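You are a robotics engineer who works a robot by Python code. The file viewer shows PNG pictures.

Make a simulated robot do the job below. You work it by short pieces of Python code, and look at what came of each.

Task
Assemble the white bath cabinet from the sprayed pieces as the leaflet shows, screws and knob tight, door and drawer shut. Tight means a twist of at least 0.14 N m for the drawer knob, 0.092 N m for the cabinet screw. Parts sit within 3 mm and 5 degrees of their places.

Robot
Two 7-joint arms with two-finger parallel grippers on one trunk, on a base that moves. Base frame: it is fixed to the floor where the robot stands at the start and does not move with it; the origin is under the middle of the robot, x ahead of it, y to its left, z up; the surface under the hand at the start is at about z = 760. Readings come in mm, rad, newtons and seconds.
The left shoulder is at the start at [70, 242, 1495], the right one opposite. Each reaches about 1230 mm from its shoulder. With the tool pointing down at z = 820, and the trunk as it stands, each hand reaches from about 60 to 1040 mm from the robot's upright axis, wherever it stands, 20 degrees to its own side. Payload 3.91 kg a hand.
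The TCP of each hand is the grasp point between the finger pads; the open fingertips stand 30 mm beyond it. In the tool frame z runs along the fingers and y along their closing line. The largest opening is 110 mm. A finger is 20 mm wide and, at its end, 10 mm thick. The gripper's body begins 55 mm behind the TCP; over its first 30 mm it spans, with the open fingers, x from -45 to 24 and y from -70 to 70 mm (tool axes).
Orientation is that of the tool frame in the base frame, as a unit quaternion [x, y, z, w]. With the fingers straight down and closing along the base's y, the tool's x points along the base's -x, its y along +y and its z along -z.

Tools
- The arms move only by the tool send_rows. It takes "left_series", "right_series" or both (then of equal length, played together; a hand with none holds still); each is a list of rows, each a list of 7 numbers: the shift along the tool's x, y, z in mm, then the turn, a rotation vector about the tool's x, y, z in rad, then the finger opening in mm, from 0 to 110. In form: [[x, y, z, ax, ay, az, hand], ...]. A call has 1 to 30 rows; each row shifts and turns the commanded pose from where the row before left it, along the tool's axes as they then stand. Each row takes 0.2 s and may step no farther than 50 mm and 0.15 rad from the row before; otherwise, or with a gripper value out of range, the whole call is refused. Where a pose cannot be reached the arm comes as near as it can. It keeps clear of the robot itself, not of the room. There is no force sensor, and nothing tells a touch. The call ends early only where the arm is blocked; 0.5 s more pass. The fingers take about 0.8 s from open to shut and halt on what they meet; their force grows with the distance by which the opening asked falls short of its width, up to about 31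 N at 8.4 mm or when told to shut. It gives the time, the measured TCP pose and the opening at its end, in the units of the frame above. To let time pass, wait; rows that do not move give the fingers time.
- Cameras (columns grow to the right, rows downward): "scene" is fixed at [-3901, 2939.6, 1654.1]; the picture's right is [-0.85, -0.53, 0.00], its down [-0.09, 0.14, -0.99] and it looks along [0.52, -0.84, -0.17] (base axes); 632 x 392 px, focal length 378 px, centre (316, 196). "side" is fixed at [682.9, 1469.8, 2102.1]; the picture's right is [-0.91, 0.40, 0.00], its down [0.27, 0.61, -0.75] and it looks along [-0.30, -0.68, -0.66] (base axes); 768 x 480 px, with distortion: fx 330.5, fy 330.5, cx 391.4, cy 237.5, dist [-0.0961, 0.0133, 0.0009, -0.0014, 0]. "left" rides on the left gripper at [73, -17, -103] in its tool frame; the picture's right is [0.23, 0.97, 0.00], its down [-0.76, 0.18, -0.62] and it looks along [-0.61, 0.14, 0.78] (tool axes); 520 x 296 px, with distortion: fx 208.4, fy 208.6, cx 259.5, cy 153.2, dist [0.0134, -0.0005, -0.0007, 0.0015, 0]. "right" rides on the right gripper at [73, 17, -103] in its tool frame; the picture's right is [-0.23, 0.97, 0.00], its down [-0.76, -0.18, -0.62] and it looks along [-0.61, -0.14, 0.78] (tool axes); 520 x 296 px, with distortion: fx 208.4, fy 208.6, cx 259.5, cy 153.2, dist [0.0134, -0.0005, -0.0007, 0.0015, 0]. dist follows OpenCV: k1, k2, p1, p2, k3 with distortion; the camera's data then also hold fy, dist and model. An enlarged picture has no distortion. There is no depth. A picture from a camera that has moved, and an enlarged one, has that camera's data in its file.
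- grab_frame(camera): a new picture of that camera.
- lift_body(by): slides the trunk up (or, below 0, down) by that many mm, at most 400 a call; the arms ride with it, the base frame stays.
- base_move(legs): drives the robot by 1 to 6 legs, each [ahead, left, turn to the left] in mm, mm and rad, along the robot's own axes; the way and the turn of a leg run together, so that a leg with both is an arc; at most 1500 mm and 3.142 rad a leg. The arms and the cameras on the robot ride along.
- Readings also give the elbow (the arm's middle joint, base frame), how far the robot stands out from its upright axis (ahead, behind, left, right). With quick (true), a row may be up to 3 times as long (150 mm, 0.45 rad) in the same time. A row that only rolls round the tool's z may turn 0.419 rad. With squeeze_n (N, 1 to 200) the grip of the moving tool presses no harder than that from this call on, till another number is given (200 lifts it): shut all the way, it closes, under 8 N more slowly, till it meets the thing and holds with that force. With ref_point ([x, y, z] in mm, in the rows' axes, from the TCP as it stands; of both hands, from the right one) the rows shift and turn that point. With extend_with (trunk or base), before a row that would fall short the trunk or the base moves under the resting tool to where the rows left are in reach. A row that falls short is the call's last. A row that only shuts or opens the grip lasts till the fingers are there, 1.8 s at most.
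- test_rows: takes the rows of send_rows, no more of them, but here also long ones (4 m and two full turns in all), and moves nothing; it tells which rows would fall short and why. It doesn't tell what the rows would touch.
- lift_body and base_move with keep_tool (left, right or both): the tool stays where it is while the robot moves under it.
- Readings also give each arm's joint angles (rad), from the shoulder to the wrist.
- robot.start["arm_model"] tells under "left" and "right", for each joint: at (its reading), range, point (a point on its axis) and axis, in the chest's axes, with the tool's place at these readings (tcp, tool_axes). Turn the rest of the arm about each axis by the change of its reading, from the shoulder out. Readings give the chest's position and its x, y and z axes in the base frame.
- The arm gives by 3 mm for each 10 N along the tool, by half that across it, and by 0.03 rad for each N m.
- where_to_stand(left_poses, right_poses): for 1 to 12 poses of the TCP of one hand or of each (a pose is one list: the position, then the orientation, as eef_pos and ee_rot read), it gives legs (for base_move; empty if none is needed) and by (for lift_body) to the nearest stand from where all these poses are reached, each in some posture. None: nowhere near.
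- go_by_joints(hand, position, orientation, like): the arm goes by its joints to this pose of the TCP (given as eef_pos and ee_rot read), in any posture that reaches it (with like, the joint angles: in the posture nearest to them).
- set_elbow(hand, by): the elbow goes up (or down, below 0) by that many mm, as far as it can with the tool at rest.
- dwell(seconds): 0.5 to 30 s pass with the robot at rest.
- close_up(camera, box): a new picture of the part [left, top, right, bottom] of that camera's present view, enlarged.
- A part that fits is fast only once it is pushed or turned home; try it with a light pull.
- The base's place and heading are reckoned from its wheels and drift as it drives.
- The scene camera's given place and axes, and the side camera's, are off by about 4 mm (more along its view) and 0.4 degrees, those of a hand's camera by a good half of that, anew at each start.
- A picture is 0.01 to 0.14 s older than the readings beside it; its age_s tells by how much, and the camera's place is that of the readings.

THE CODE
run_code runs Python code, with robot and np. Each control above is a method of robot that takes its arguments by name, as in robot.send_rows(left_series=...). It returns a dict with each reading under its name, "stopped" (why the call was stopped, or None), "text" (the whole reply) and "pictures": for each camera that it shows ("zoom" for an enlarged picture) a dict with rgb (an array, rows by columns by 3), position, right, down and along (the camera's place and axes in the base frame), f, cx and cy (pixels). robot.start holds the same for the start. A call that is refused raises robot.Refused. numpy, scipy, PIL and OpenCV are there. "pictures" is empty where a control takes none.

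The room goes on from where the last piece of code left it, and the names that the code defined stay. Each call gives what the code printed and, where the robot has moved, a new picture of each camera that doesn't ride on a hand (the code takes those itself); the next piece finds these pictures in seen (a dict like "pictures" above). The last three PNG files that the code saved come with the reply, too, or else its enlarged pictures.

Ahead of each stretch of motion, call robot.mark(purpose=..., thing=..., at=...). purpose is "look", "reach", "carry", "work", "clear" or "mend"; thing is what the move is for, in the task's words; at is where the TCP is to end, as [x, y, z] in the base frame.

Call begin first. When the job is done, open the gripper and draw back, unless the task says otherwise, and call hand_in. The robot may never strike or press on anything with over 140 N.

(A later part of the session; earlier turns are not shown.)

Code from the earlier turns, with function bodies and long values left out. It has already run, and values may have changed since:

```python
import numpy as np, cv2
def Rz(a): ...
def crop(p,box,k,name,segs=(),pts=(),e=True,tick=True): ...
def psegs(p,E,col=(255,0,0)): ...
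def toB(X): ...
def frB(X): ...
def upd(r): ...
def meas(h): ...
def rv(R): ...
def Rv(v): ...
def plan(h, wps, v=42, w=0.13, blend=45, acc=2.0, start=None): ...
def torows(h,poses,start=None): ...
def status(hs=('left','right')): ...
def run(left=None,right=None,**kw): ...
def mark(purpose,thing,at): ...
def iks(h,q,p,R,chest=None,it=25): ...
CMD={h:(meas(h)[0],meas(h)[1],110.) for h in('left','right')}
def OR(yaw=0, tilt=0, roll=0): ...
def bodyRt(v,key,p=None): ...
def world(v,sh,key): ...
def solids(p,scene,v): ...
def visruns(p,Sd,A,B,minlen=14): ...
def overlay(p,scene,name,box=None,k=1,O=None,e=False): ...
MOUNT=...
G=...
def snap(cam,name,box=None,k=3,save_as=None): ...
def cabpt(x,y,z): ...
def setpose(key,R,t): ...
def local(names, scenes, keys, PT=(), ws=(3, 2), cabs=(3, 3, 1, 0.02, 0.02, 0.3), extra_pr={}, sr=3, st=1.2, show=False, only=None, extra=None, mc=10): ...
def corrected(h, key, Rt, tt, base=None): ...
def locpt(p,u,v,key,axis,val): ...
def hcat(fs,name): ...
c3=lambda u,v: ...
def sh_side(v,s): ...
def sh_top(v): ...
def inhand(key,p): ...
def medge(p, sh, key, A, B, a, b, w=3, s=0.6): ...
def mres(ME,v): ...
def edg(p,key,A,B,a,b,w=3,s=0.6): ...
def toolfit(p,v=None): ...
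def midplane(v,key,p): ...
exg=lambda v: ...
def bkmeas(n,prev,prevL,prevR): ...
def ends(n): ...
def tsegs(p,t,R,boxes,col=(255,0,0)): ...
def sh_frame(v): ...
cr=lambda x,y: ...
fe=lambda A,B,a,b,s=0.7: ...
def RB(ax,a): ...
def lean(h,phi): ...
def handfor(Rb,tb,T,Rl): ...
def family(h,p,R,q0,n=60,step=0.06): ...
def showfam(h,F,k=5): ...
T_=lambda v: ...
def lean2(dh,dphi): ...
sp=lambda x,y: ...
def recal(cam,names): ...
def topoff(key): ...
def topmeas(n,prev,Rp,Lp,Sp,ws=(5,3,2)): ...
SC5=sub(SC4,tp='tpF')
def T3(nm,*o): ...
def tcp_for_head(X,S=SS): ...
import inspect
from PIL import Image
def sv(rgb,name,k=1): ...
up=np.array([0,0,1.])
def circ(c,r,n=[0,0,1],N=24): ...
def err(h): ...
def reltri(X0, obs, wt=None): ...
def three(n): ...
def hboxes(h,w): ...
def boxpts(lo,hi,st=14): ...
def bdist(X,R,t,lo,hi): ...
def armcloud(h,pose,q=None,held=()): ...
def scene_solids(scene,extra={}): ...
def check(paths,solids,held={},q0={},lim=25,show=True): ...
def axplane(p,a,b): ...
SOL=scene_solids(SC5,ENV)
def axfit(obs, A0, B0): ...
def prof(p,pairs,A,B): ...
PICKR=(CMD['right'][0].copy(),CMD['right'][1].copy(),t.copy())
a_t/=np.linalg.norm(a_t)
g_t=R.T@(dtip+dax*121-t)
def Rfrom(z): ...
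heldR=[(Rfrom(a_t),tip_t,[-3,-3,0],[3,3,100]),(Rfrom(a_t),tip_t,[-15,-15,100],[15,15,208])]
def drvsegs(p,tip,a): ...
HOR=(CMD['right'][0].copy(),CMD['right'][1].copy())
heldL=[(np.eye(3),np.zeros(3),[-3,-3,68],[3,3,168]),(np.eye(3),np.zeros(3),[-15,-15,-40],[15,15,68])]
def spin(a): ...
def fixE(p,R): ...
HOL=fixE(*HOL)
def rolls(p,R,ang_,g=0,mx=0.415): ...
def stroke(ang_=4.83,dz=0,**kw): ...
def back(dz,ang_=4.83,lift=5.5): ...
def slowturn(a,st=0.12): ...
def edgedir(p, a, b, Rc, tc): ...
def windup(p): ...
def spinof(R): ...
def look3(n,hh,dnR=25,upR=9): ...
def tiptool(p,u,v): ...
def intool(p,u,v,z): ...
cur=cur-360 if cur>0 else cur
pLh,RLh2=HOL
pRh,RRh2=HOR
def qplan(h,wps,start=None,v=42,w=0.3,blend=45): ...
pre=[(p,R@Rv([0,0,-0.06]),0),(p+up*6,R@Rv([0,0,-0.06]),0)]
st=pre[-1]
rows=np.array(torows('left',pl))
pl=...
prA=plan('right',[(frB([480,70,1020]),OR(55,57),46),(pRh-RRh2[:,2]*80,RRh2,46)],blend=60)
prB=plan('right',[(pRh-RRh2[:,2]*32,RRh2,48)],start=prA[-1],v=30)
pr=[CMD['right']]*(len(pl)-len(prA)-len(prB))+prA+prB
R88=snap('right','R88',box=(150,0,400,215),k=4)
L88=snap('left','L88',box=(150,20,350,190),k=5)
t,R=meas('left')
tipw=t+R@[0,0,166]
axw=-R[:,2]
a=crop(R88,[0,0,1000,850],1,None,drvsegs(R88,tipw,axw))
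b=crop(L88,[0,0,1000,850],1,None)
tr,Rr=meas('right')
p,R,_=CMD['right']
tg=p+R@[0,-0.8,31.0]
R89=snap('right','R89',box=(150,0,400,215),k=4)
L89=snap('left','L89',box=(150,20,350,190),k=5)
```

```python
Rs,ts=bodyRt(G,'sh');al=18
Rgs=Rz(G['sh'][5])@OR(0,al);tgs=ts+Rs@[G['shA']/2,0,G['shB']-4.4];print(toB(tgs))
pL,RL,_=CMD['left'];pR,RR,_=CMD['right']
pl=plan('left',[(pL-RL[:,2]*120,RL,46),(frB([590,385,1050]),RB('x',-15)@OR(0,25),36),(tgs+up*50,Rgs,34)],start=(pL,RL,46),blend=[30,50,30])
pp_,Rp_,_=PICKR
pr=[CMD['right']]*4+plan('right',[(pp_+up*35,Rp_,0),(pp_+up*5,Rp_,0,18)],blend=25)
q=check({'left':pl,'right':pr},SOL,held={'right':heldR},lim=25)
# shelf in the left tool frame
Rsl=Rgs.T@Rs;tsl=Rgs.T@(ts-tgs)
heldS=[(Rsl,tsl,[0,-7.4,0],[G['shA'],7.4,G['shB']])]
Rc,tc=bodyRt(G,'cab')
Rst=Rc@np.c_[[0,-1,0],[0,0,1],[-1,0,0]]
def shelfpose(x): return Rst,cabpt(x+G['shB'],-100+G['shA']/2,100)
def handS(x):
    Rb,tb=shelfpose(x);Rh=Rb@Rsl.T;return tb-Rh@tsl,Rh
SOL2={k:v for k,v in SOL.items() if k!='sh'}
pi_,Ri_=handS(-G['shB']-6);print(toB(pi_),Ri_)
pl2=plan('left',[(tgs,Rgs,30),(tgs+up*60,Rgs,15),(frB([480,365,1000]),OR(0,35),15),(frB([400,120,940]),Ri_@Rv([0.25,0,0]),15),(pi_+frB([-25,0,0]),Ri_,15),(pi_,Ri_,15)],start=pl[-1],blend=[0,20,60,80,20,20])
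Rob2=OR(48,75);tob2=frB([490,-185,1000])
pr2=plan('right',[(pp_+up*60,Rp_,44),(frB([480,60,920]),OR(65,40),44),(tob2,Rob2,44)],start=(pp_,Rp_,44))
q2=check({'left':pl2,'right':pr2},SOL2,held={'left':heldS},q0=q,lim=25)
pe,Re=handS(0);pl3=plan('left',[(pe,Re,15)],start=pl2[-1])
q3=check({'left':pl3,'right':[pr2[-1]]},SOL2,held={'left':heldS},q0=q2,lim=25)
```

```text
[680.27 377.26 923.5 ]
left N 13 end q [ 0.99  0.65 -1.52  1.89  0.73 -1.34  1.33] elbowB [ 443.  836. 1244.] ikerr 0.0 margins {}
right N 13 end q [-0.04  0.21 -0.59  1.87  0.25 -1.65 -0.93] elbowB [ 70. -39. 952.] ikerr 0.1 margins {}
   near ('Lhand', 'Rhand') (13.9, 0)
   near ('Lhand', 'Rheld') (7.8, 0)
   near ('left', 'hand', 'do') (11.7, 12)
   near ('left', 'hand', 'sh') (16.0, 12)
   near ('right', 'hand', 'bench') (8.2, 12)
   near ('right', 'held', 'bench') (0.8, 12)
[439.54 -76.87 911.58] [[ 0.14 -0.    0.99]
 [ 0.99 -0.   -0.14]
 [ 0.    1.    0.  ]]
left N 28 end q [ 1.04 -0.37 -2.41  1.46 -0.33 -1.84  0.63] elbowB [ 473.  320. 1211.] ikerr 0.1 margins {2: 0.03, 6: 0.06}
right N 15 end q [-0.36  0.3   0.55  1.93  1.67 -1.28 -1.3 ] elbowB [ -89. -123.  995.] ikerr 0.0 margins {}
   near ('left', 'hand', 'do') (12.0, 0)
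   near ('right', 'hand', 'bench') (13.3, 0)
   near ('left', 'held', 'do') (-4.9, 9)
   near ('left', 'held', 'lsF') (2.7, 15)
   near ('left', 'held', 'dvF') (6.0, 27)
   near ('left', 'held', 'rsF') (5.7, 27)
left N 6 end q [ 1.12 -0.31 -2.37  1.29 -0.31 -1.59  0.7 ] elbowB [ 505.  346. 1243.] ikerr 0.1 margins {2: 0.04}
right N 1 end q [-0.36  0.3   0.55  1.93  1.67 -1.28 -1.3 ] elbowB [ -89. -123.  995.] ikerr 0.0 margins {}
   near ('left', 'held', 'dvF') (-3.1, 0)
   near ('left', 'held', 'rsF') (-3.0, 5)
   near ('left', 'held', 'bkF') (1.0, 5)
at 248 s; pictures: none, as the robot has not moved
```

```python
F=family('left',pi_,Ri_,q2['left']);showfam('left',F,4)
print();F=family('left',tgs,Rgs,q['left']);showfam('left',F,5)
```

```text
[ 1.06 -0.39 -2.43  1.46 -0.29 -1.85  0.66] [ 475.  311. 1220.]
[ 0.98 -0.31 -2.33  1.46 -0.44 -1.81  0.55] [ 467.  347. 1183.]
[ 0.89 -0.24 -2.23  1.46 -0.59 -1.76  0.45] [ 451.  380. 1145.]
[ 0.8  -0.18 -2.12  1.46 -0.72 -1.68  0.35] [ 426.  410. 1107.]
[ 0.7  -0.13 -2.    1.46 -0.85 -1.6   0.27] [ 394.  436. 1071.]
[ 0.6  -0.09 -1.88  1.46 -0.98 -1.5   0.2 ] [ 354.  456. 1038.]
[ 0.49 -0.06 -1.75  1.46 -1.1  -1.4   0.13] [ 308.  470. 1010.]
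[ 0.38 -0.05 -1.62  1.46 -1.21 -1.29  0.08] [258. 476. 986.]
[ 0.26 -0.05 -1.49  1.46 -1.33 -1.17  0.05] [205. 476. 968.]
[ 0.15 -0.07 -1.36  1.46 -1.44 -1.05  0.02] [151. 468. 957.]
[ 0.04 -0.1  -1.24  1.46 -1.56 -0.93  0.01] [ 98. 453. 953.]
[-0.06 -0.14 -1.12  1.46 -1.69 -0.81  0.02] [ 47. 433. 956.]
[-0.15 -0.19 -1.01  1.46 -1.84 -0.7   0.05] [  2. 408. 965.]
[-0.23 -0.25 -0.91  1.46 -1.99 -0.6   0.11] [-36. 381. 978.]
[-0.3  -0.3  -0.82  1.46 -2.16 -0.52  0.2 ] [-65. 354. 994.]
[-0.36 -0.35 -0.75  1.46 -2.34 -0.46  0.3 ] [ -87.  329. 1010.]

[ 1.68  0.27 -2.56  1.82  0.89 -0.69  2.  ] [ 589.  661. 1515.]
[ 1.58  0.39 -2.4   1.82  0.89 -0.82  1.85] [ 572.  719. 1467.]
[ 1.46  0.49 -2.22  1.82  0.86 -0.94  1.71] [ 548.  765. 1412.]
[ 1.32  0.56 -2.03  1.82  0.82 -1.05  1.59] [ 519.  798. 1356.]
[ 1.17  0.61 -1.83  1.82  0.77 -1.15  1.48] [ 487.  818. 1299.]
[ 1.01  0.63 -1.63  1.82  0.71 -1.25  1.37] [ 452.  826. 1244.]
[ 0.86  0.62 -1.43  1.82  0.65 -1.33  1.26] [ 414.  824. 1191.]
[ 0.7   0.59 -1.23  1.82  0.57 -1.41  1.14] [ 375.  811. 1139.]
[ 0.56  0.53 -1.03  1.82  0.48 -1.49  1.02] [ 335.  787. 1090.]
[ 0.43  0.45 -0.85  1.82  0.38 -1.55  0.88] [ 293.  750. 1045.]
[ 0.32  0.35 -0.68  1.82  0.27 -1.6   0.73] [ 252.  701. 1006.]
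[ 0.23  0.22 -0.53  1.82  0.15 -1.64  0.57] [215. 640. 977.]
[ 0.16  0.08 -0.38  1.82  0.02 -1.65  0.4 ] [183. 570. 960.]
[ 0.11 -0.07 -0.25  1.82 -0.11 -1.64  0.23] [158. 494. 956.]
[ 0.08 -0.23 -0.11  1.82 -0.25 -1.61  0.06] [142. 415. 966.]
[ 0.07 -0.39  0.02  1.82 -0.37 -1.56 -0.1 ] [136. 337. 990.]
at 248 s; pictures: none, as the robot has not moved
```

```python
from scipy.spatial.transform import Slerp
def mixR(A,B,t): return A@Rv(rv(A.T@B)*t)
qlow=iks('left',[0.6,0.55,-1.08,1.85,0.5,-1.47,1.05],tgs+up*50,Rgs)[0]
for nm,q0_ in (('asis',q['left']),('low',qlow)):
  for vi,Rm_ in enumerate((mixR(Rgs,Ri_,0.6),RB('z',-75)@RB('x',25)@Rgs,RB('y',-60)@RB('z',-20)@Rgs)):
    pl2=plan('left',[(tgs,Rgs,30),(tgs+up*58,Rgs,15),(frB([465,377,985]),Rgs,15),(frB([410,150,950]),Rm_,15),(pi_+frB([-22,25,0]),Ri_,15),(pi_,Ri_,15)],start=pl[-1],blend=[0,12,50,80,20,20])
    print(nm,vi);q2=check({'left':pl2,'right':pr2},SOL2,held={'left':heldS},q0={'left':q0_,'right':q['right']},lim=11)
```

```text
asis 0
left N 26 end q [ 1.06 -0.39 -2.44  1.46 -0.29 -1.86  0.67] elbowB [ 475.  309. 1223.] ikerr 14.2 margins {2: 0.01, 3: 0.03, 6: 0.01}
right N 15 end q [-0.36  0.3   0.55  1.93  1.67 -1.28 -1.3 ] elbowB [ -89. -123.  995.] ikerr 0.0 margins {}
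   near ('left', 'held', 'dvF') (6.0, 25)
   near ('left', 'held', 'rsF') (5.7, 25)
asis 1
left N 29 end q [ 1.06 -0.39 -2.44  1.46 -0.28 -1.86  0.67] elbowB [ 475.  308. 1223.] ikerr 0.1 margins {2: 0.01, 3: 0.12, 6: 0.11}
right N 15 end q [-0.36  0.3   0.55  1.93  1.67 -1.28 -1.3 ] elbowB [ -89. -123.  995.] ikerr 0.0 margins {}
   near ('left', 'held', 'dvF') (6.0, 28)
   near ('left', 'held', 'rsF') (5.7, 28)
asis 2
left N 28 end q [ 1.03 -0.36 -2.4   1.46 -0.34 -1.84  0.62] elbowB [ 473.  323. 1208.] ikerr 0.1 margins {2: 0.04, 6: 0.02}
right N 15 end q [-0.36  0.3   0.55  1.93  1.67 -1.28 -1.3 ] elbowB [ -89. -123.  995.] ikerr 0.0 margins {}
   near ('left', 'held', 'lsF') (10.8, 13)
   near ('left', 'held', 'dvF') (6.0, 27)
   near ('left', 'held', 'rsF') (5.7, 27)
low 0
left N 26 end q [ 0.89 -0.24 -2.22  1.46 -0.59 -1.75  0.44] elbowB [ 450.  381. 1144.] ikerr 0.1 margins {6: 0.03}
right N 15 end q [-0.36  0.3   0.55  1.93  1.67 -1.28 -1.3 ] elbowB [ -89. -123.  995.] ikerr 0.0 margins {}
   near ('left', 'held', 'dvF') (6.0, 25)
   near ('left', 'held', 'rsF') (5.7, 25)
low 1
left N 29 end q [ 0.83 -0.2  -2.16  1.46 -0.68 -1.71  0.38] elbowB [ 436.  400. 1120.] ikerr 0.1 margins {}
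right N 15 end q [-0.36  0.3   0.55  1.93  1.67 -1.28 -1.3 ] elbowB [ -89. -123.  995.] ikerr 0.0 margins {}
   near ('left', 'held', 'dvF') (6.0, 28)
   near ('left', 'held', 'rsF') (5.7, 28)
low 2
left N 28 end q [ 0.73 -0.14 -2.03  1.46 -0.82 -1.62  0.29] elbowB [ 402.  431. 1079.] ikerr 0.1 margins {}
right N 15 end q [-0.36  0.3   0.55  1.93  1.67 -1.28 -1.3 ] elbowB [ -89. -123.  995.] ikerr 0.0 margins {}
   near ('left', 'held', 'lsF') (10.8, 13)
   near ('left', 'held', 'dvF') (6.0, 27)
   near ('left', 'held', 'rsF') (5.7, 27)
at 248 s; pictures: none, as the robot has not moved
```

```python
mark('clear','screwdriver',pL-RL[:,2]*120)
run(left=[(pL,RL,46)],squeeze_n=200)
mark('carry','screwdriver',pp_)
run(left=pl,right=pr)
R90=snap('right','R90',box=(150,0,400,215),k=4)
L90=snap('left','L90',save_as='b.png')
S90=snap('side','S90',box=(328,258,368,302),k=19.55)
Image.fromarray(np.hstack([R90['rgb'][:858],S90['rgb'][:858]])).save('a.png')
```

```text
t 249.2 rows 1
left pos [427.1 369.7 922.3] B [482.26 294.14 922.3 ] err [ 0.77  0.92 -0.37] rot err mrad [-0.3 -0.3 -2.4] w 46.1 q [0.707, 0.77, -1.504, 2.033, 1.065, -0.625, 1.152] elbow [184.2, 934.2, 1181.7]
t 252.5 rows 13
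left pos [609.3 484.2 972.2] B [680.86 377.   972.2 ] err [ 0.63 -0.16 -1.3 ] rot err mrad [-1.2  3.6  1.5] w 34.3 q [0.974, 0.644, -1.51, 1.894, 0.712, -1.36, 1.333] elbow [299.2, 900.2, 1241.2]
right pos [427.3 346.3 799.8] B [478.6  271.03 799.8 ] err [ 1.09 -0.59 -1.01] rot err mrad [ 1.3  0.2 -0.3] w 26.4 q [-0.059, 0.218, -0.583, 1.878, 0.246, -1.627, -0.935] elbow [67.2, -26.4, 963.2]
at 253 s; pictures: scene, side, b.png, a.png
```

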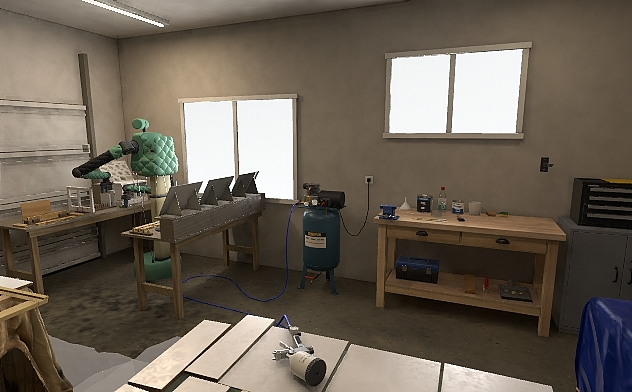

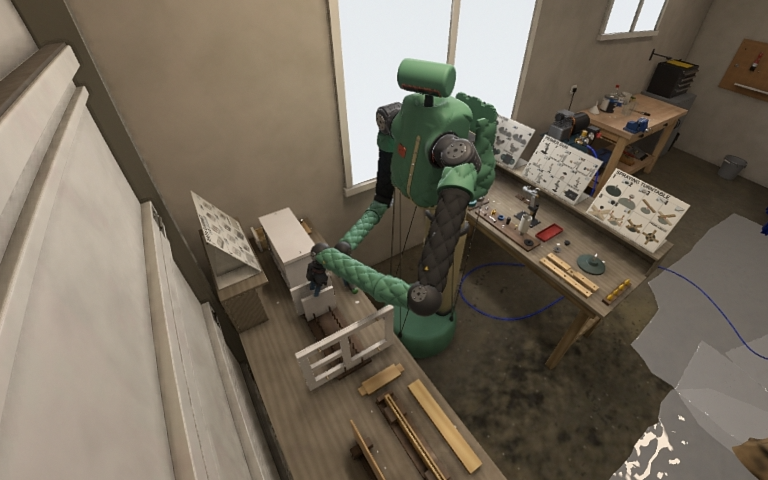

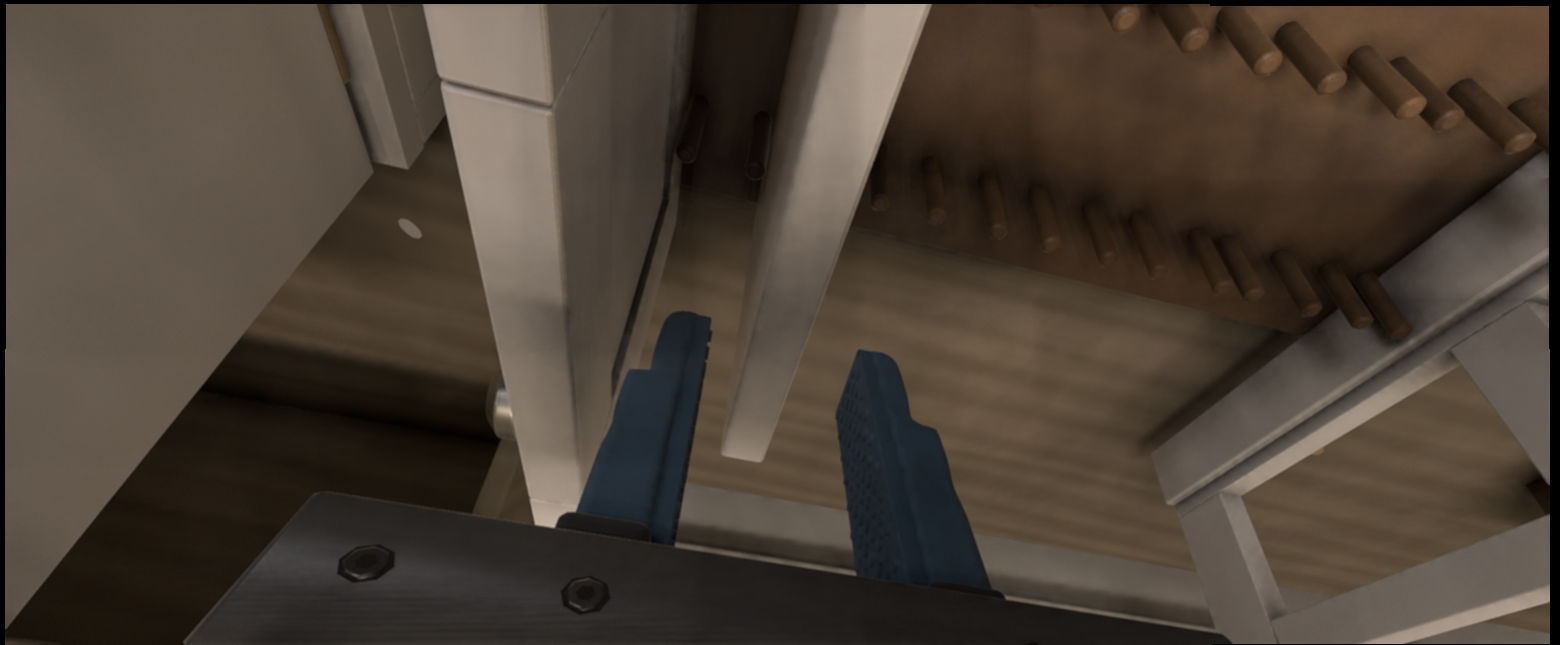

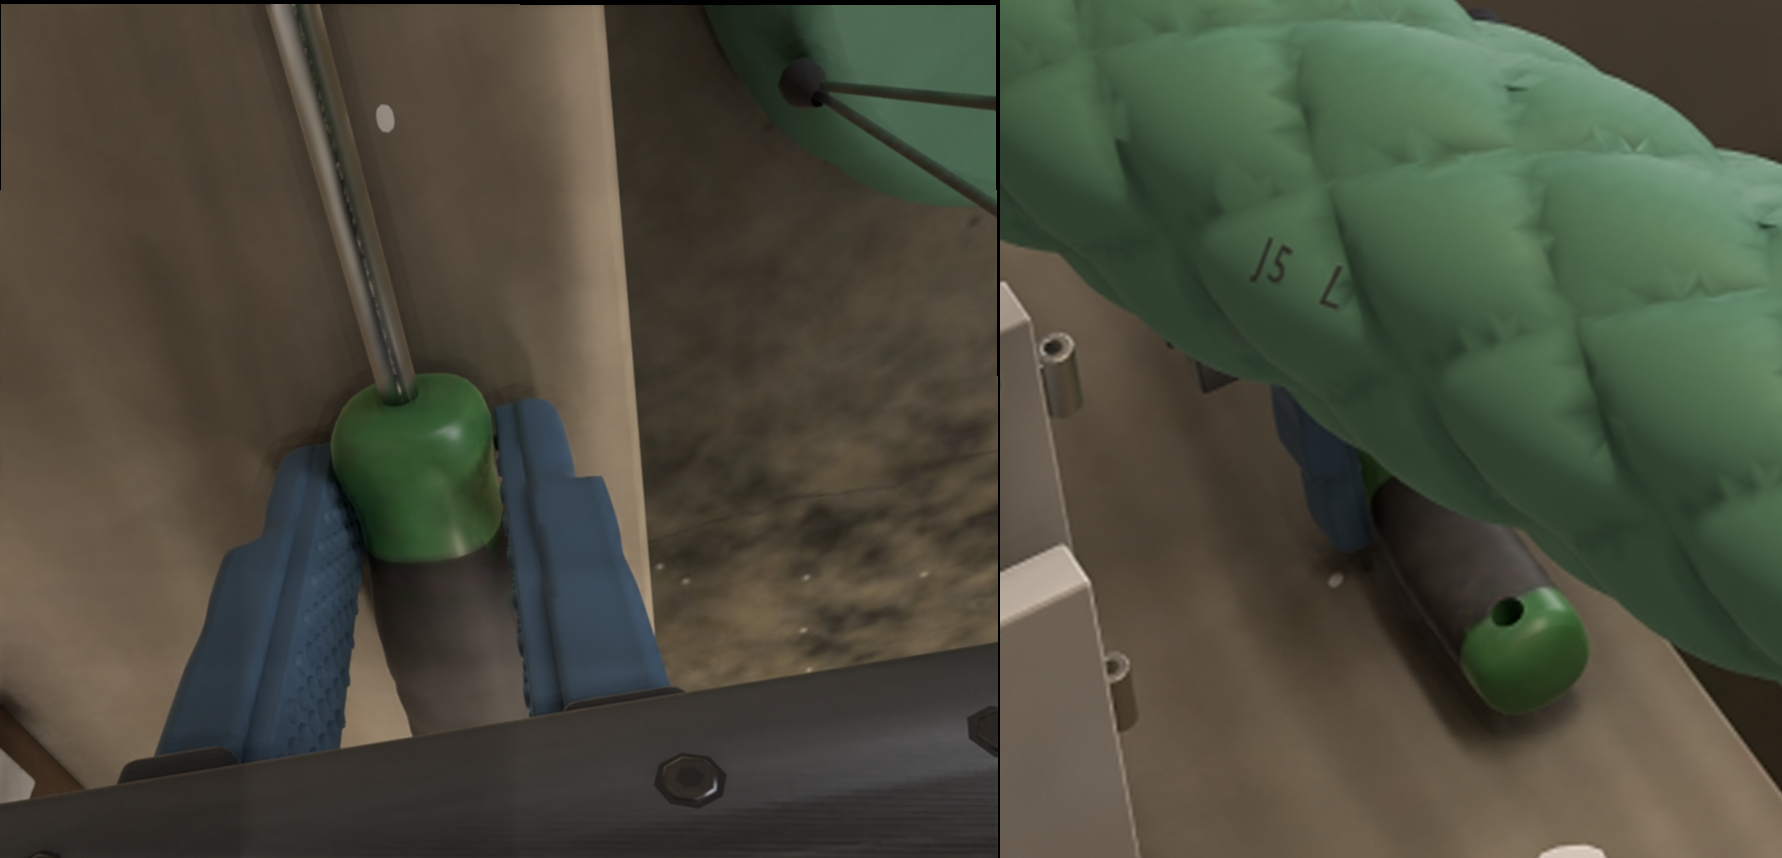

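```python
overlay(L90,SC5,'a.png',box=[350,0,1100,560],k=1.6,e=True)
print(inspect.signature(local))
G0=dict(G)
r=local(['L90'],[SC5],{'sh':(2,2,0.3,0.3,0.05,0.5)},only=['sh'],show=True)
print(G['sh'],G['dp_L90'])
```

```text
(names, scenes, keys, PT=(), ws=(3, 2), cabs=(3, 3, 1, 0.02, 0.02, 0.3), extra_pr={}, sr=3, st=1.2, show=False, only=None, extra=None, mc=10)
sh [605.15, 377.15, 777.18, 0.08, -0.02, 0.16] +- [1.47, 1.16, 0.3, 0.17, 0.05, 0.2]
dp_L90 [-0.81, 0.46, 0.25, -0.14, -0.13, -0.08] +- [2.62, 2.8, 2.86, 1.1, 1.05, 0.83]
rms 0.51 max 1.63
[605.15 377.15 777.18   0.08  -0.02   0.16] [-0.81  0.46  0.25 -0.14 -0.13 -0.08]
at 253 s; pictures: a.png
```

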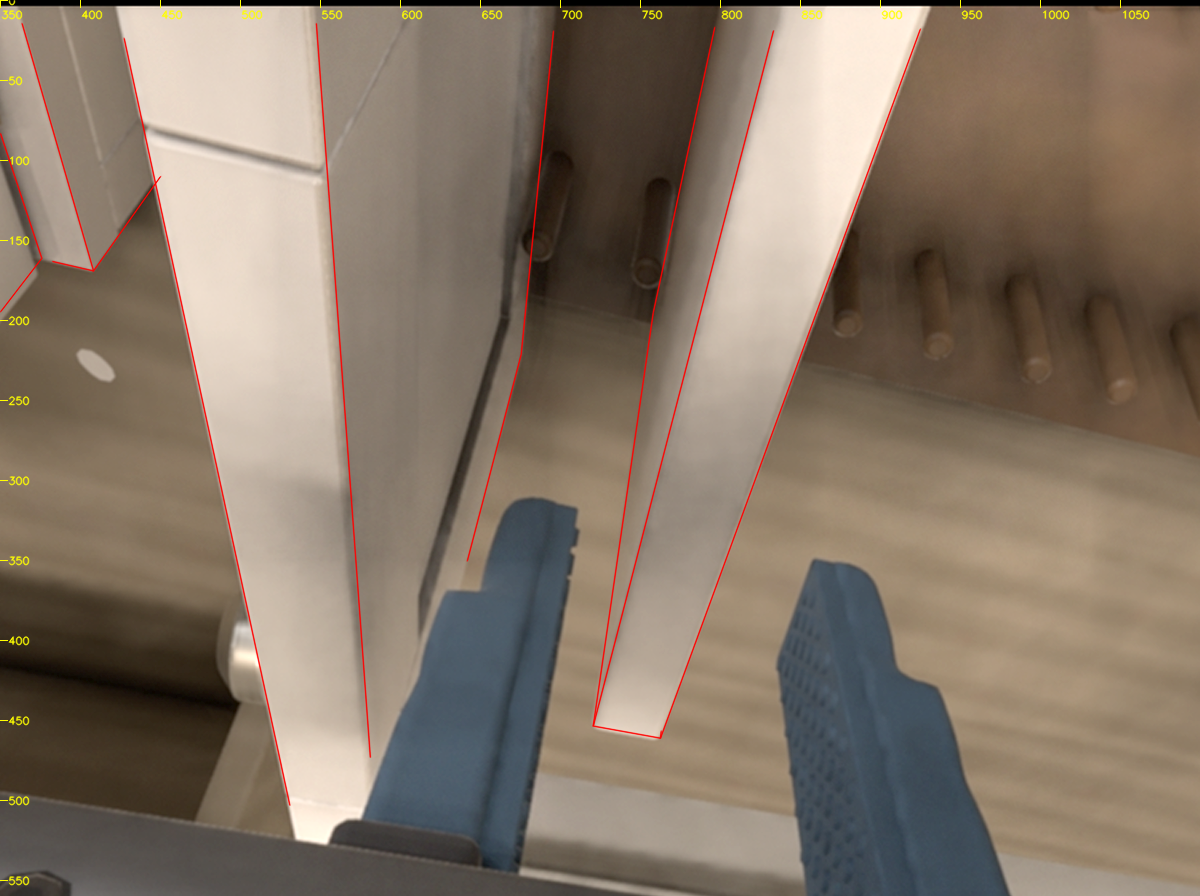

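```python
Rs,ts=bodyRt(G,'sh')
Rgs=Rz(G['sh'][5])@OR(0,al);tgs=ts+Rs@[G['shA']/2,0,G['shB']-4.4]
mark('reach','shelf',tgs)
r=robot.set_elbow(hand='left',by=-160);upd(r);print(r['stopped']);status()
```

```text
None
left pos [610.1 483.2 971.4] B [681.48 375.88 971.4 ] err [ 1.43 -1.16 -2.1 ] rot err mrad [ 3.4 -0.   0.1] w 34.3 q [0.529, 0.508, -0.944, 1.892, 0.461, -1.593, 0.977] elbow [195.8, 822.7, 1087.5]
right pos [427.1 346.4 799.6] B [478.42 271.16 799.6 ] err [ 0.89 -0.49 -1.21] rot err mrad [ 2.6  1.8 -0.2] w 26.4 q [-0.058, 0.216, -0.583, 1.874, 0.246, -1.625, -0.935] elbow [69.1, -28.8, 962.5]
at 255 s; pictures: scene, side
```

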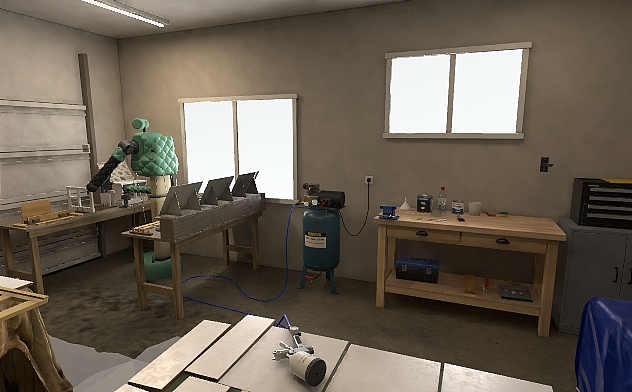

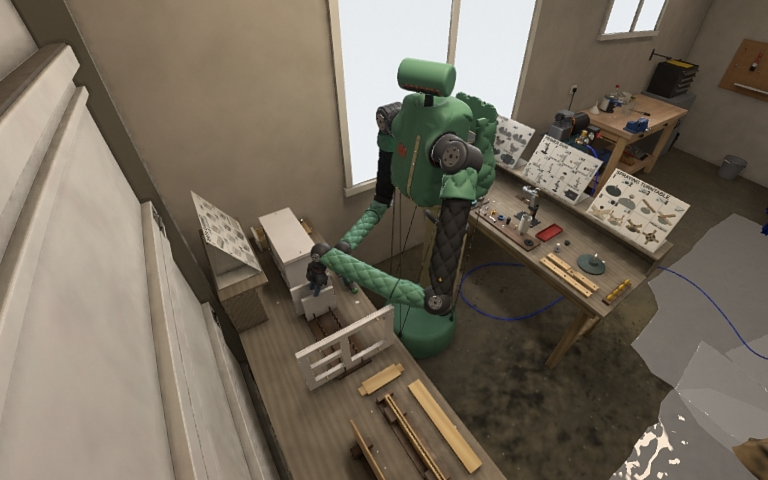

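```python
pl=plan('left',[(tgs+up*1.5,Rgs,28,22)])
pr=plan('right',[(pp_-up*0.3,Rp_,0,4)])
q=check({'left':pl,'right':pr},SOL,lim=20)
mark('reach','shelf',tgs)
run(left=pl,right=pr)
L91=snap('left','L91',save_as='b.png')
R91=snap('right','R91',box=(150,0,400,215),k=4,save_as='a.png')
t,R=meas('left');print(Rs.T@(t-ts),np.degrees(rv(Rgs.T@R)))
```

```text
left N 4 end q [ 0.5   0.5  -0.96  1.82  0.44 -1.51  0.96] elbowB [ 319.  774. 1072.] ikerr 0.1 margins {}
right N 2 end q [-0.05  0.21 -0.59  1.86  0.25 -1.63 -0.94] elbowB [ 67. -37. 953.] ikerr 0.0 margins {}
   near ('left', 'hand', 'do') (7.1, 3)
   near ('left', 'hand', 'sh') (6.5, 3)
   near ('right', 'hand', 'bench') (2.9, 3)
t 255.8 rows 4
left pos [610.  485.9 924.2] B [681.83 378.56 924.2 ] err [ 0.87  1.55 -0.81] rot err mrad [-1.4  5.5  3.6] w 28.3 q [0.496, 0.499, -0.96, 1.829, 0.428, -1.518, 0.965] elbow [179.3, 818.1, 1076.7]
right pos [427.5 347.1 796.6] B [478.93 271.78 796.6 ] err [1.29 0.21 1.09] rot err mrad [ 1.2  0.3 -1.8] w 26.4 q [-0.059, 0.216, -0.585, 1.868, 0.244, -1.618, -0.935] elbow [65.5, -27.0, 963.0]
[ 76.74   1.39 146.99] [-0.04  0.33 -0.2 ]
at 256 s; pictures: scene, side, b.png, a.png
```

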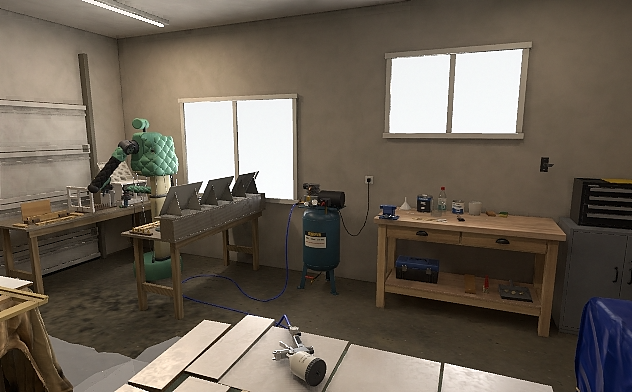

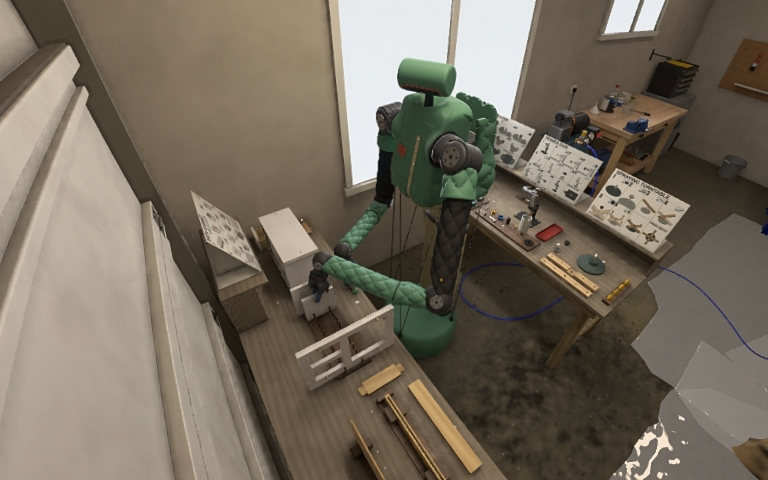

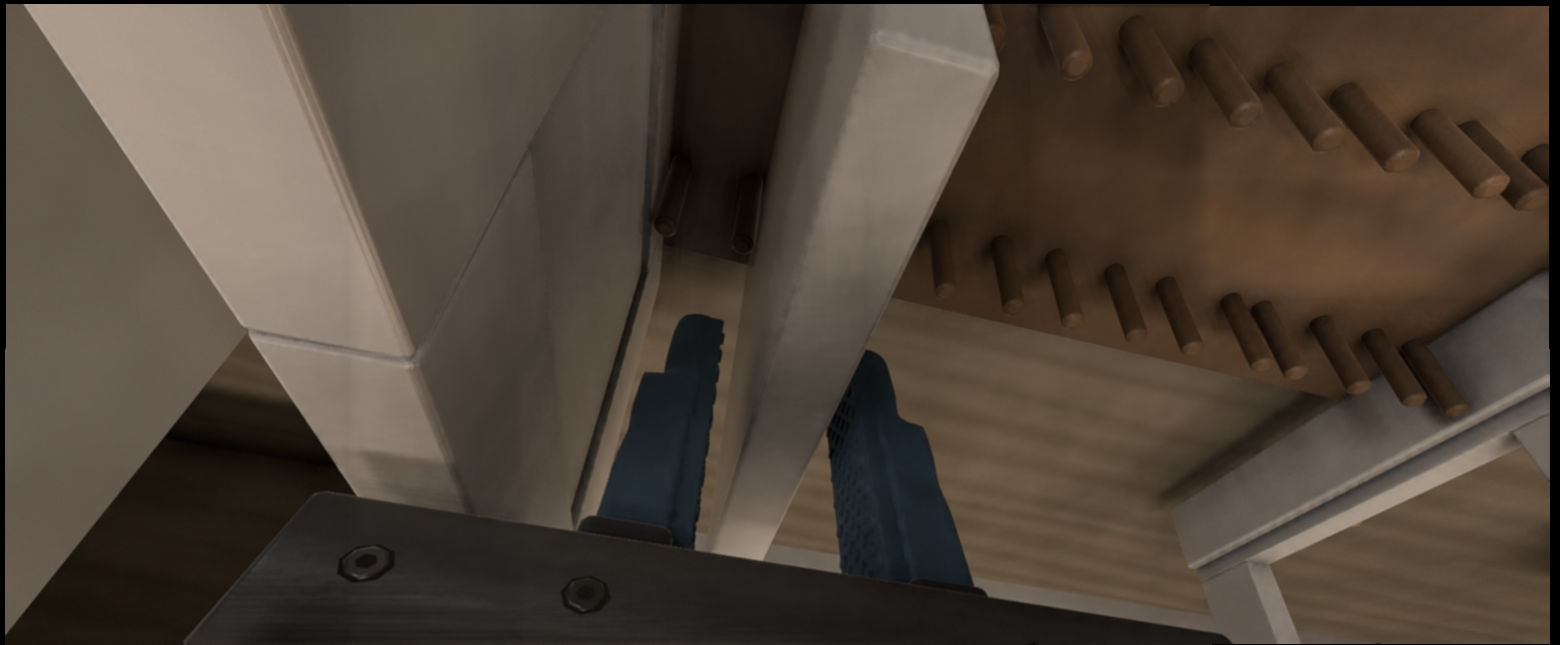

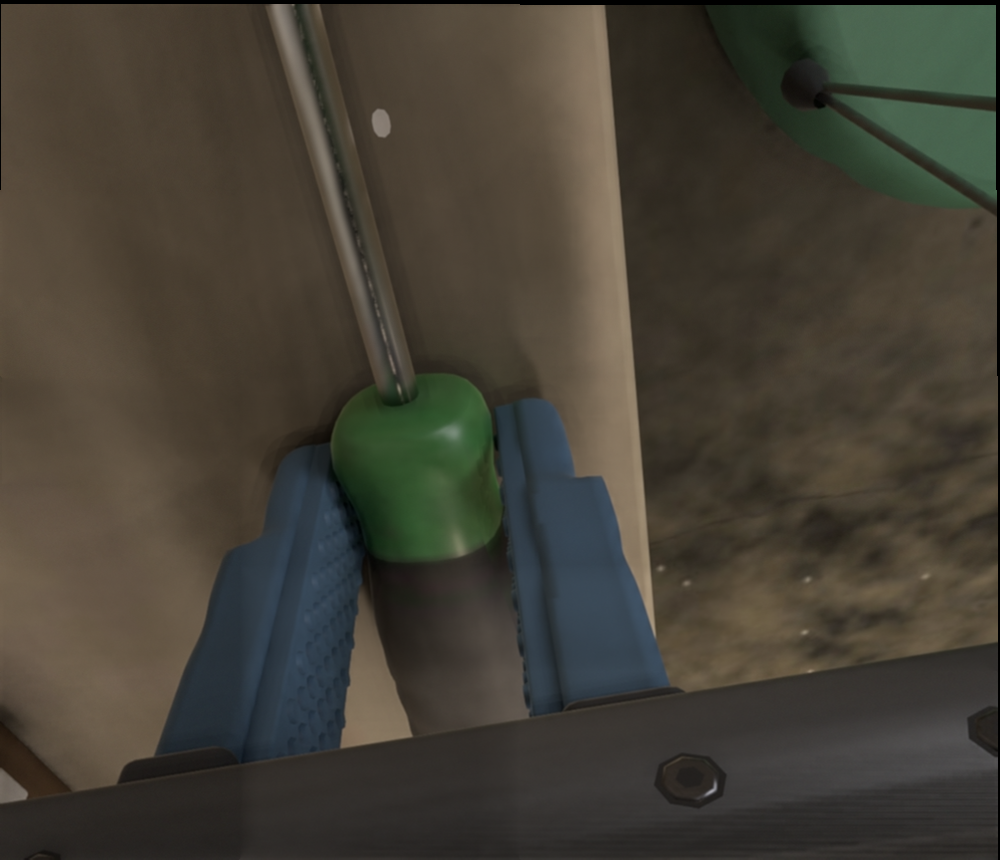

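```python
pL,RL,_=CMD['left'];pR,RR,_=CMD['right']
pL=pL+frB([0,-1.0,0])
mark('clear','screwdriver',pR+up*60)
run(left=[(pL,RL,22),(pL,RL,0),(pL,RL,0),(pL,RL,0),(pL,RL,0)],right=[(pR,RR,46)]*5)
L92=snap('left','L92',save_as='b.png')
R92=snap('right','R92',box=(150,0,400,215),k=4,save_as='a.png')
G['sh92']=G['sh'].copy();SC6=[(a,'sh92' if b=='sh' else b) for a,b in SC5]
r=local(['L92'],[SC6],{'sh92':(0.7,1.5,0.3,0.6,0.05,0.6)},only=['sh92','do'],show=True)
print(inhand('sh92',L92))
```

```text
t 257.5 rows 5
left pos [609.6 483.9 924.8] B [681.11 376.65 924.8 ] err [ 0.3   0.54 -0.21] rot err mrad [ 1.9 -2.1 -0.1] w 14.9 q [0.494, 0.499, -0.962, 1.829, 0.421, -1.517, 0.969] elbow [184.1, 816.3, 1071.8]
right pos [427.  346.2 794.4] B [478.28 270.98 794.4 ] err [ 0.79 -0.69 -1.11] rot err mrad [-1.6  0.1 -1.8] w 45.6 q [-0.058, 0.218, -0.585, 1.866, 0.244, -1.616, -0.935] elbow [68.0, -26.9, 963.0]
sh92 [605.22, 376.81, 777.19, 0.02, -0.02, 0.09] +- [0.6, 0.37, 0.3, 0.14, 0.05, 0.16]
dp_L92 [2.03, -0.34, 1.51, 0.24, 0.44, 0.17] +- [1.08, 1.88, 1.32, 0.62, 0.17, 0.16]
rms 0.43 max 0.86
(array([118.37,   0.79, 115.49]), array([[-0.95, -0.  , -0.31],
       [-0.  ,  1.  ,  0.  ],
       [ 0.31,  0.  , -0.95]]))
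at 258 s; pictures: scene, side, b.png, a.png
```

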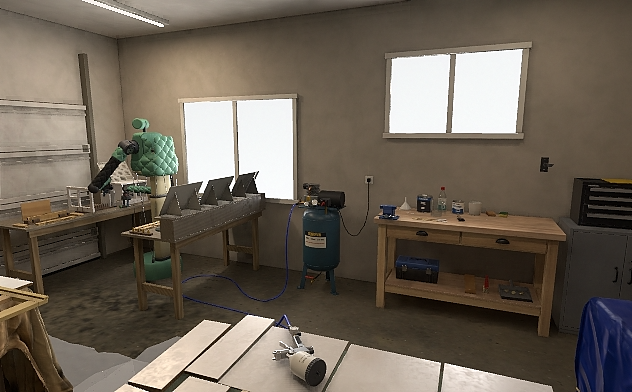

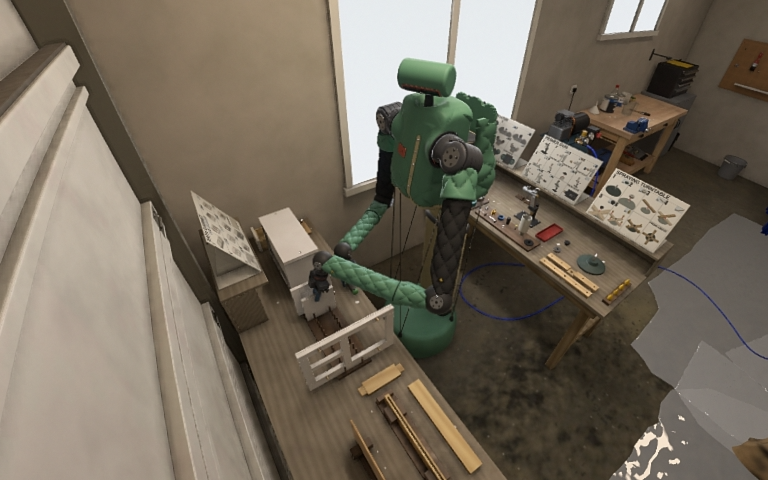

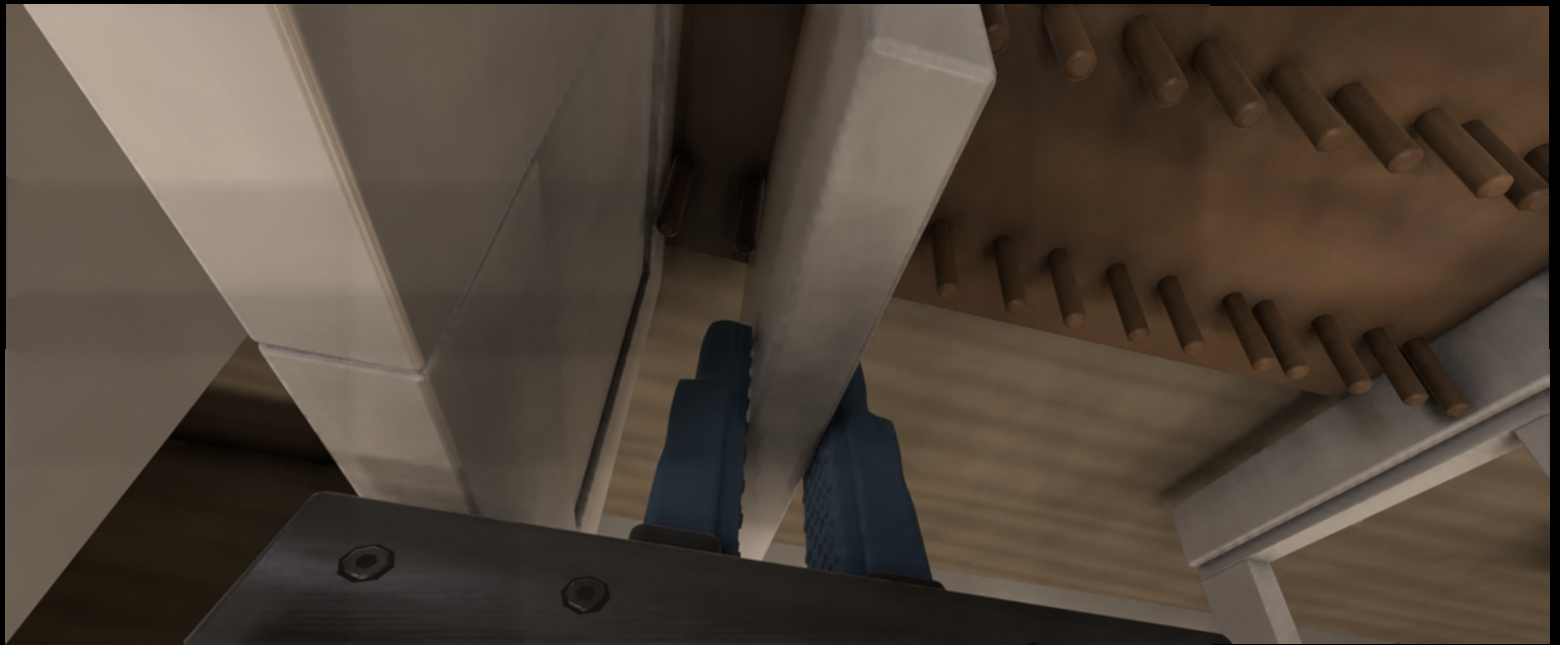

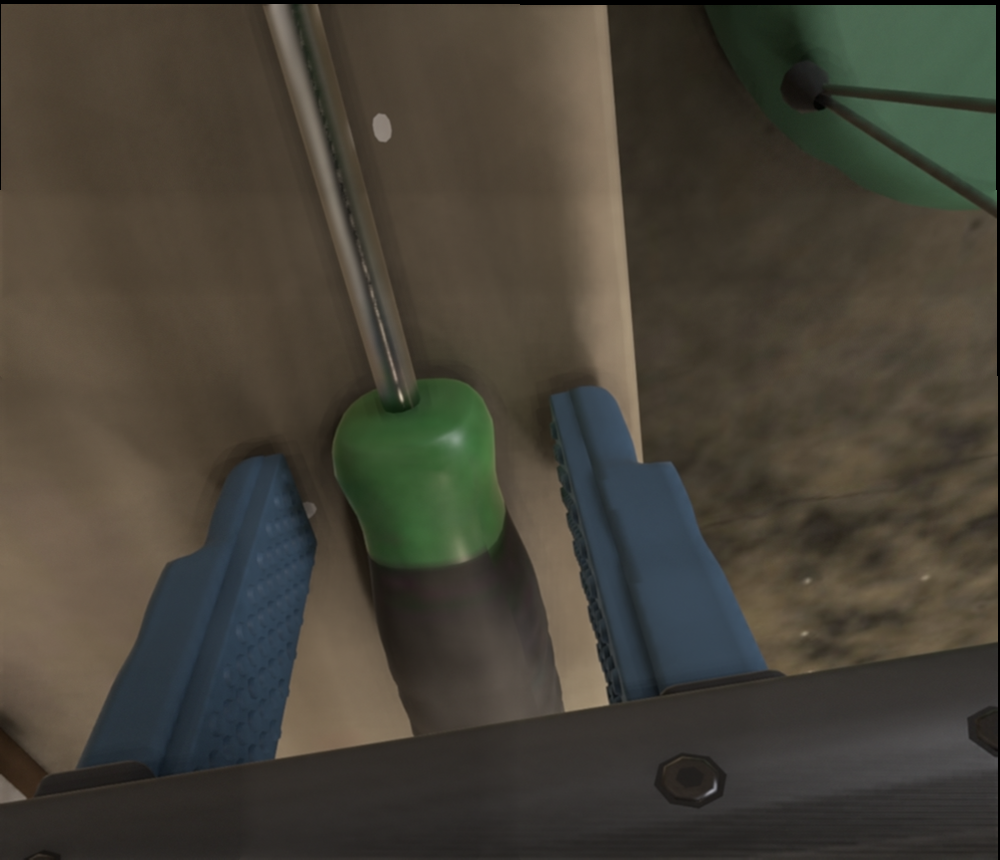

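```python
def virt(h,poses,k=2.0):
    p,R,w=poses[h];t,Rc=MOUNT[h];Rw=R@Rc
    d=dict(cam=h,position=p+R@t,right=Rw[:,0],down=Rw[:,1],along=Rw[:,2],f=208.4*k,cx=259.5*k,cy=153.2*k,rgb=np.full((int(215*k),int(520*k),3),60,np.uint8),hands={a:(b[0],b[1],b[2]) for a,b in poses.items()})
    return d
def vshow(h,poses,scene,extra=()):
    v=virt(h,poses);Sd=solids(v,scene,G);segs=[]
    for sh,key in scene:
        for A,B in world(G,sh,key): segs+=[(a,b,(255,255,255)) for a,b in visruns(v,Sd,A,B,3)]
    for a,(p,R,w) in poses.items(): segs+=tsegs(v,p,R,hboxes(a,w)[:7],(0,200,255) if a==h else (0,255,0))
    segs+=psegs(v,extra) if len(extra) else []
    return crop(v,[0,0,1040,430],1,None,segs,e=False,tick=False)
tsl,Rsl=inhand('sh92',L92)
n_=Rsl[:,1];Rsl=Rv(np.cross(n_,[0,1,0]))@Rsl;tsl[1]=0
heldS=[(Rsl,tsl,[0,-7.4,0],[G['shA'],7.4,G['shB']])]
pi_,Ri_=handS(-G['shB']-7)
pL,RL,_=CMD['left'];pR,RR,_=CMD['right']
Rob2=OR(45,62);tob2=frB([500,-190,1012])
pr2=plan('right',[(pR+up*55,RR,46,28),(frB([475,40,940]),OR(65,40),46),(tob2,Rob2,46)],blend=[25,60,40])
Rm_=RB('y',-55)@RB('z',-35)@RL
pl2=plan('left',[(pL+up*58,RL,0,16),(frB([462,377,988]),RL,0),(frB([400,150,950]),Rm_,0),(pi_+frB([-25,20,0]),Ri_,0),(pi_,Ri_,0,20)],blend=[10,50,80,20,20])
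q2=check({'left':pl2,'right':pr2},SOL2,held={'left':heldS},lim=22)
G['shV']=G['sh'].copy();setpose('shV',*shelfpose(-G['shB']-7));SCV=[(a,'shV' if b=='sh' else b) for a,b in SC5]
po={'left':(pi_,Ri_,15),'right':pr2[-1]}
Image.fromarray(np.vstack([vshow('left',po,SCV),vshow('right',po,SCV)])).save('a.png')
```

```text
left N 28 end q [ 0.66 -0.12 -1.96  1.45 -0.9  -1.57  0.24] elbowB [ 380.  442. 1061.] ikerr 0.1 margins {}
right N 16 end q [-0.34  0.33  0.54  2.01  1.42 -1.31 -1.1 ] elbowB [ -78. -137. 1000.] ikerr 0.1 margins {}
   near ('left', 'hand', 'do') (16.6, 0)
   near ('right', 'hand', 'bench') (12.3, 0)
   near ('left', 'held', 'dvF') (7.0, 27)
   near ('left', 'held', 'rsF') (6.7, 27)
at 258 s; pictures: a.png
```

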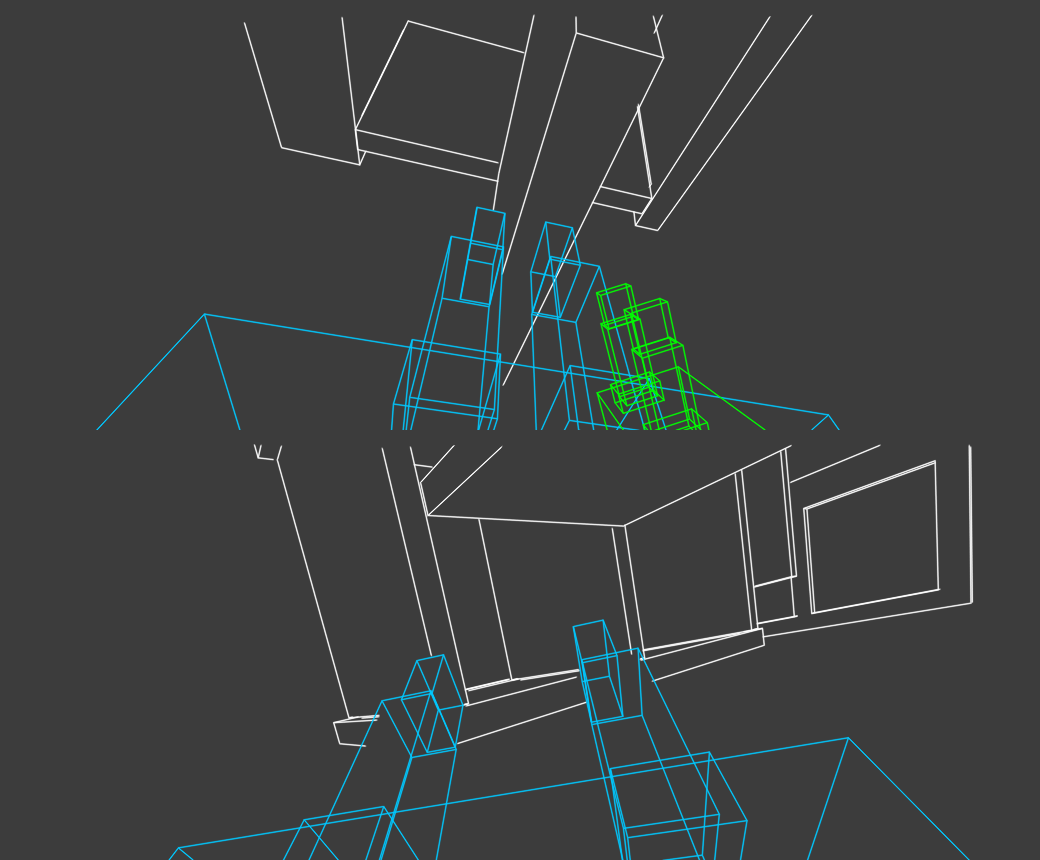

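```python
Rob2=OR(45,61);tob2=frB([500,-190,988])
pr2=plan('right',[(pR+up*55,RR,46,28),(frB([475,40,930]),OR(65,40),46),(tob2,Rob2,46)],blend=[25,60,40])
q2=check({'left':pl2,'right':pr2},SOL2,held={'left':heldS},lim=22)
mark('carry','shelf',pi_)
run(left=pl2,right=pr2)
R93=snap('right','R93',save_as='a.png')
L93=snap('left','L93',save_as='b.png')
```

```text
left N 28 end q [ 0.66 -0.12 -1.96  1.45 -0.9  -1.57  0.24] elbowB [ 380.  442. 1061.] ikerr 0.1 margins {}
right N 15 end q [-0.35  0.34  0.52  1.98  1.41 -1.29 -1.13] elbowB [ -82. -139. 1002.] ikerr 0.0 margins {}
   near ('left', 'hand', 'do') (16.6, 0)
   near ('right', 'hand', 'bench') (13.3, 0)
   near ('left', 'held', 'dvF') (7.0, 27)
   near ('left', 'held', 'rsF') (6.7, 27)
t 264.3 rows 28
left pos [444.3  -4.7 910.2] B [437.43 -77.97 910.2 ] err [-0.84 -0.22 -1.38] rot err mrad [ 1.7 -0.  -1.6] w 14.9 q [0.653, -0.115, -1.963, 1.449, -0.913, -1.567, 0.248] elbow [299.5, 502.4, 1061.1]
right pos [ 525.2 -106.   988.2] B [ 500.5  -191.23  988.2 ] err [ 0.7  -1.13  0.2 ] rot err mrad [-4.1  3.3  2.2] w 45.6 q [-0.353, 0.319, 0.529, 1.984, 1.405, -1.297, -1.147] elbow [-59.3, -140.5, 1007.6]
at 264 s; pictures: scene, side, a.png, b.png
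```

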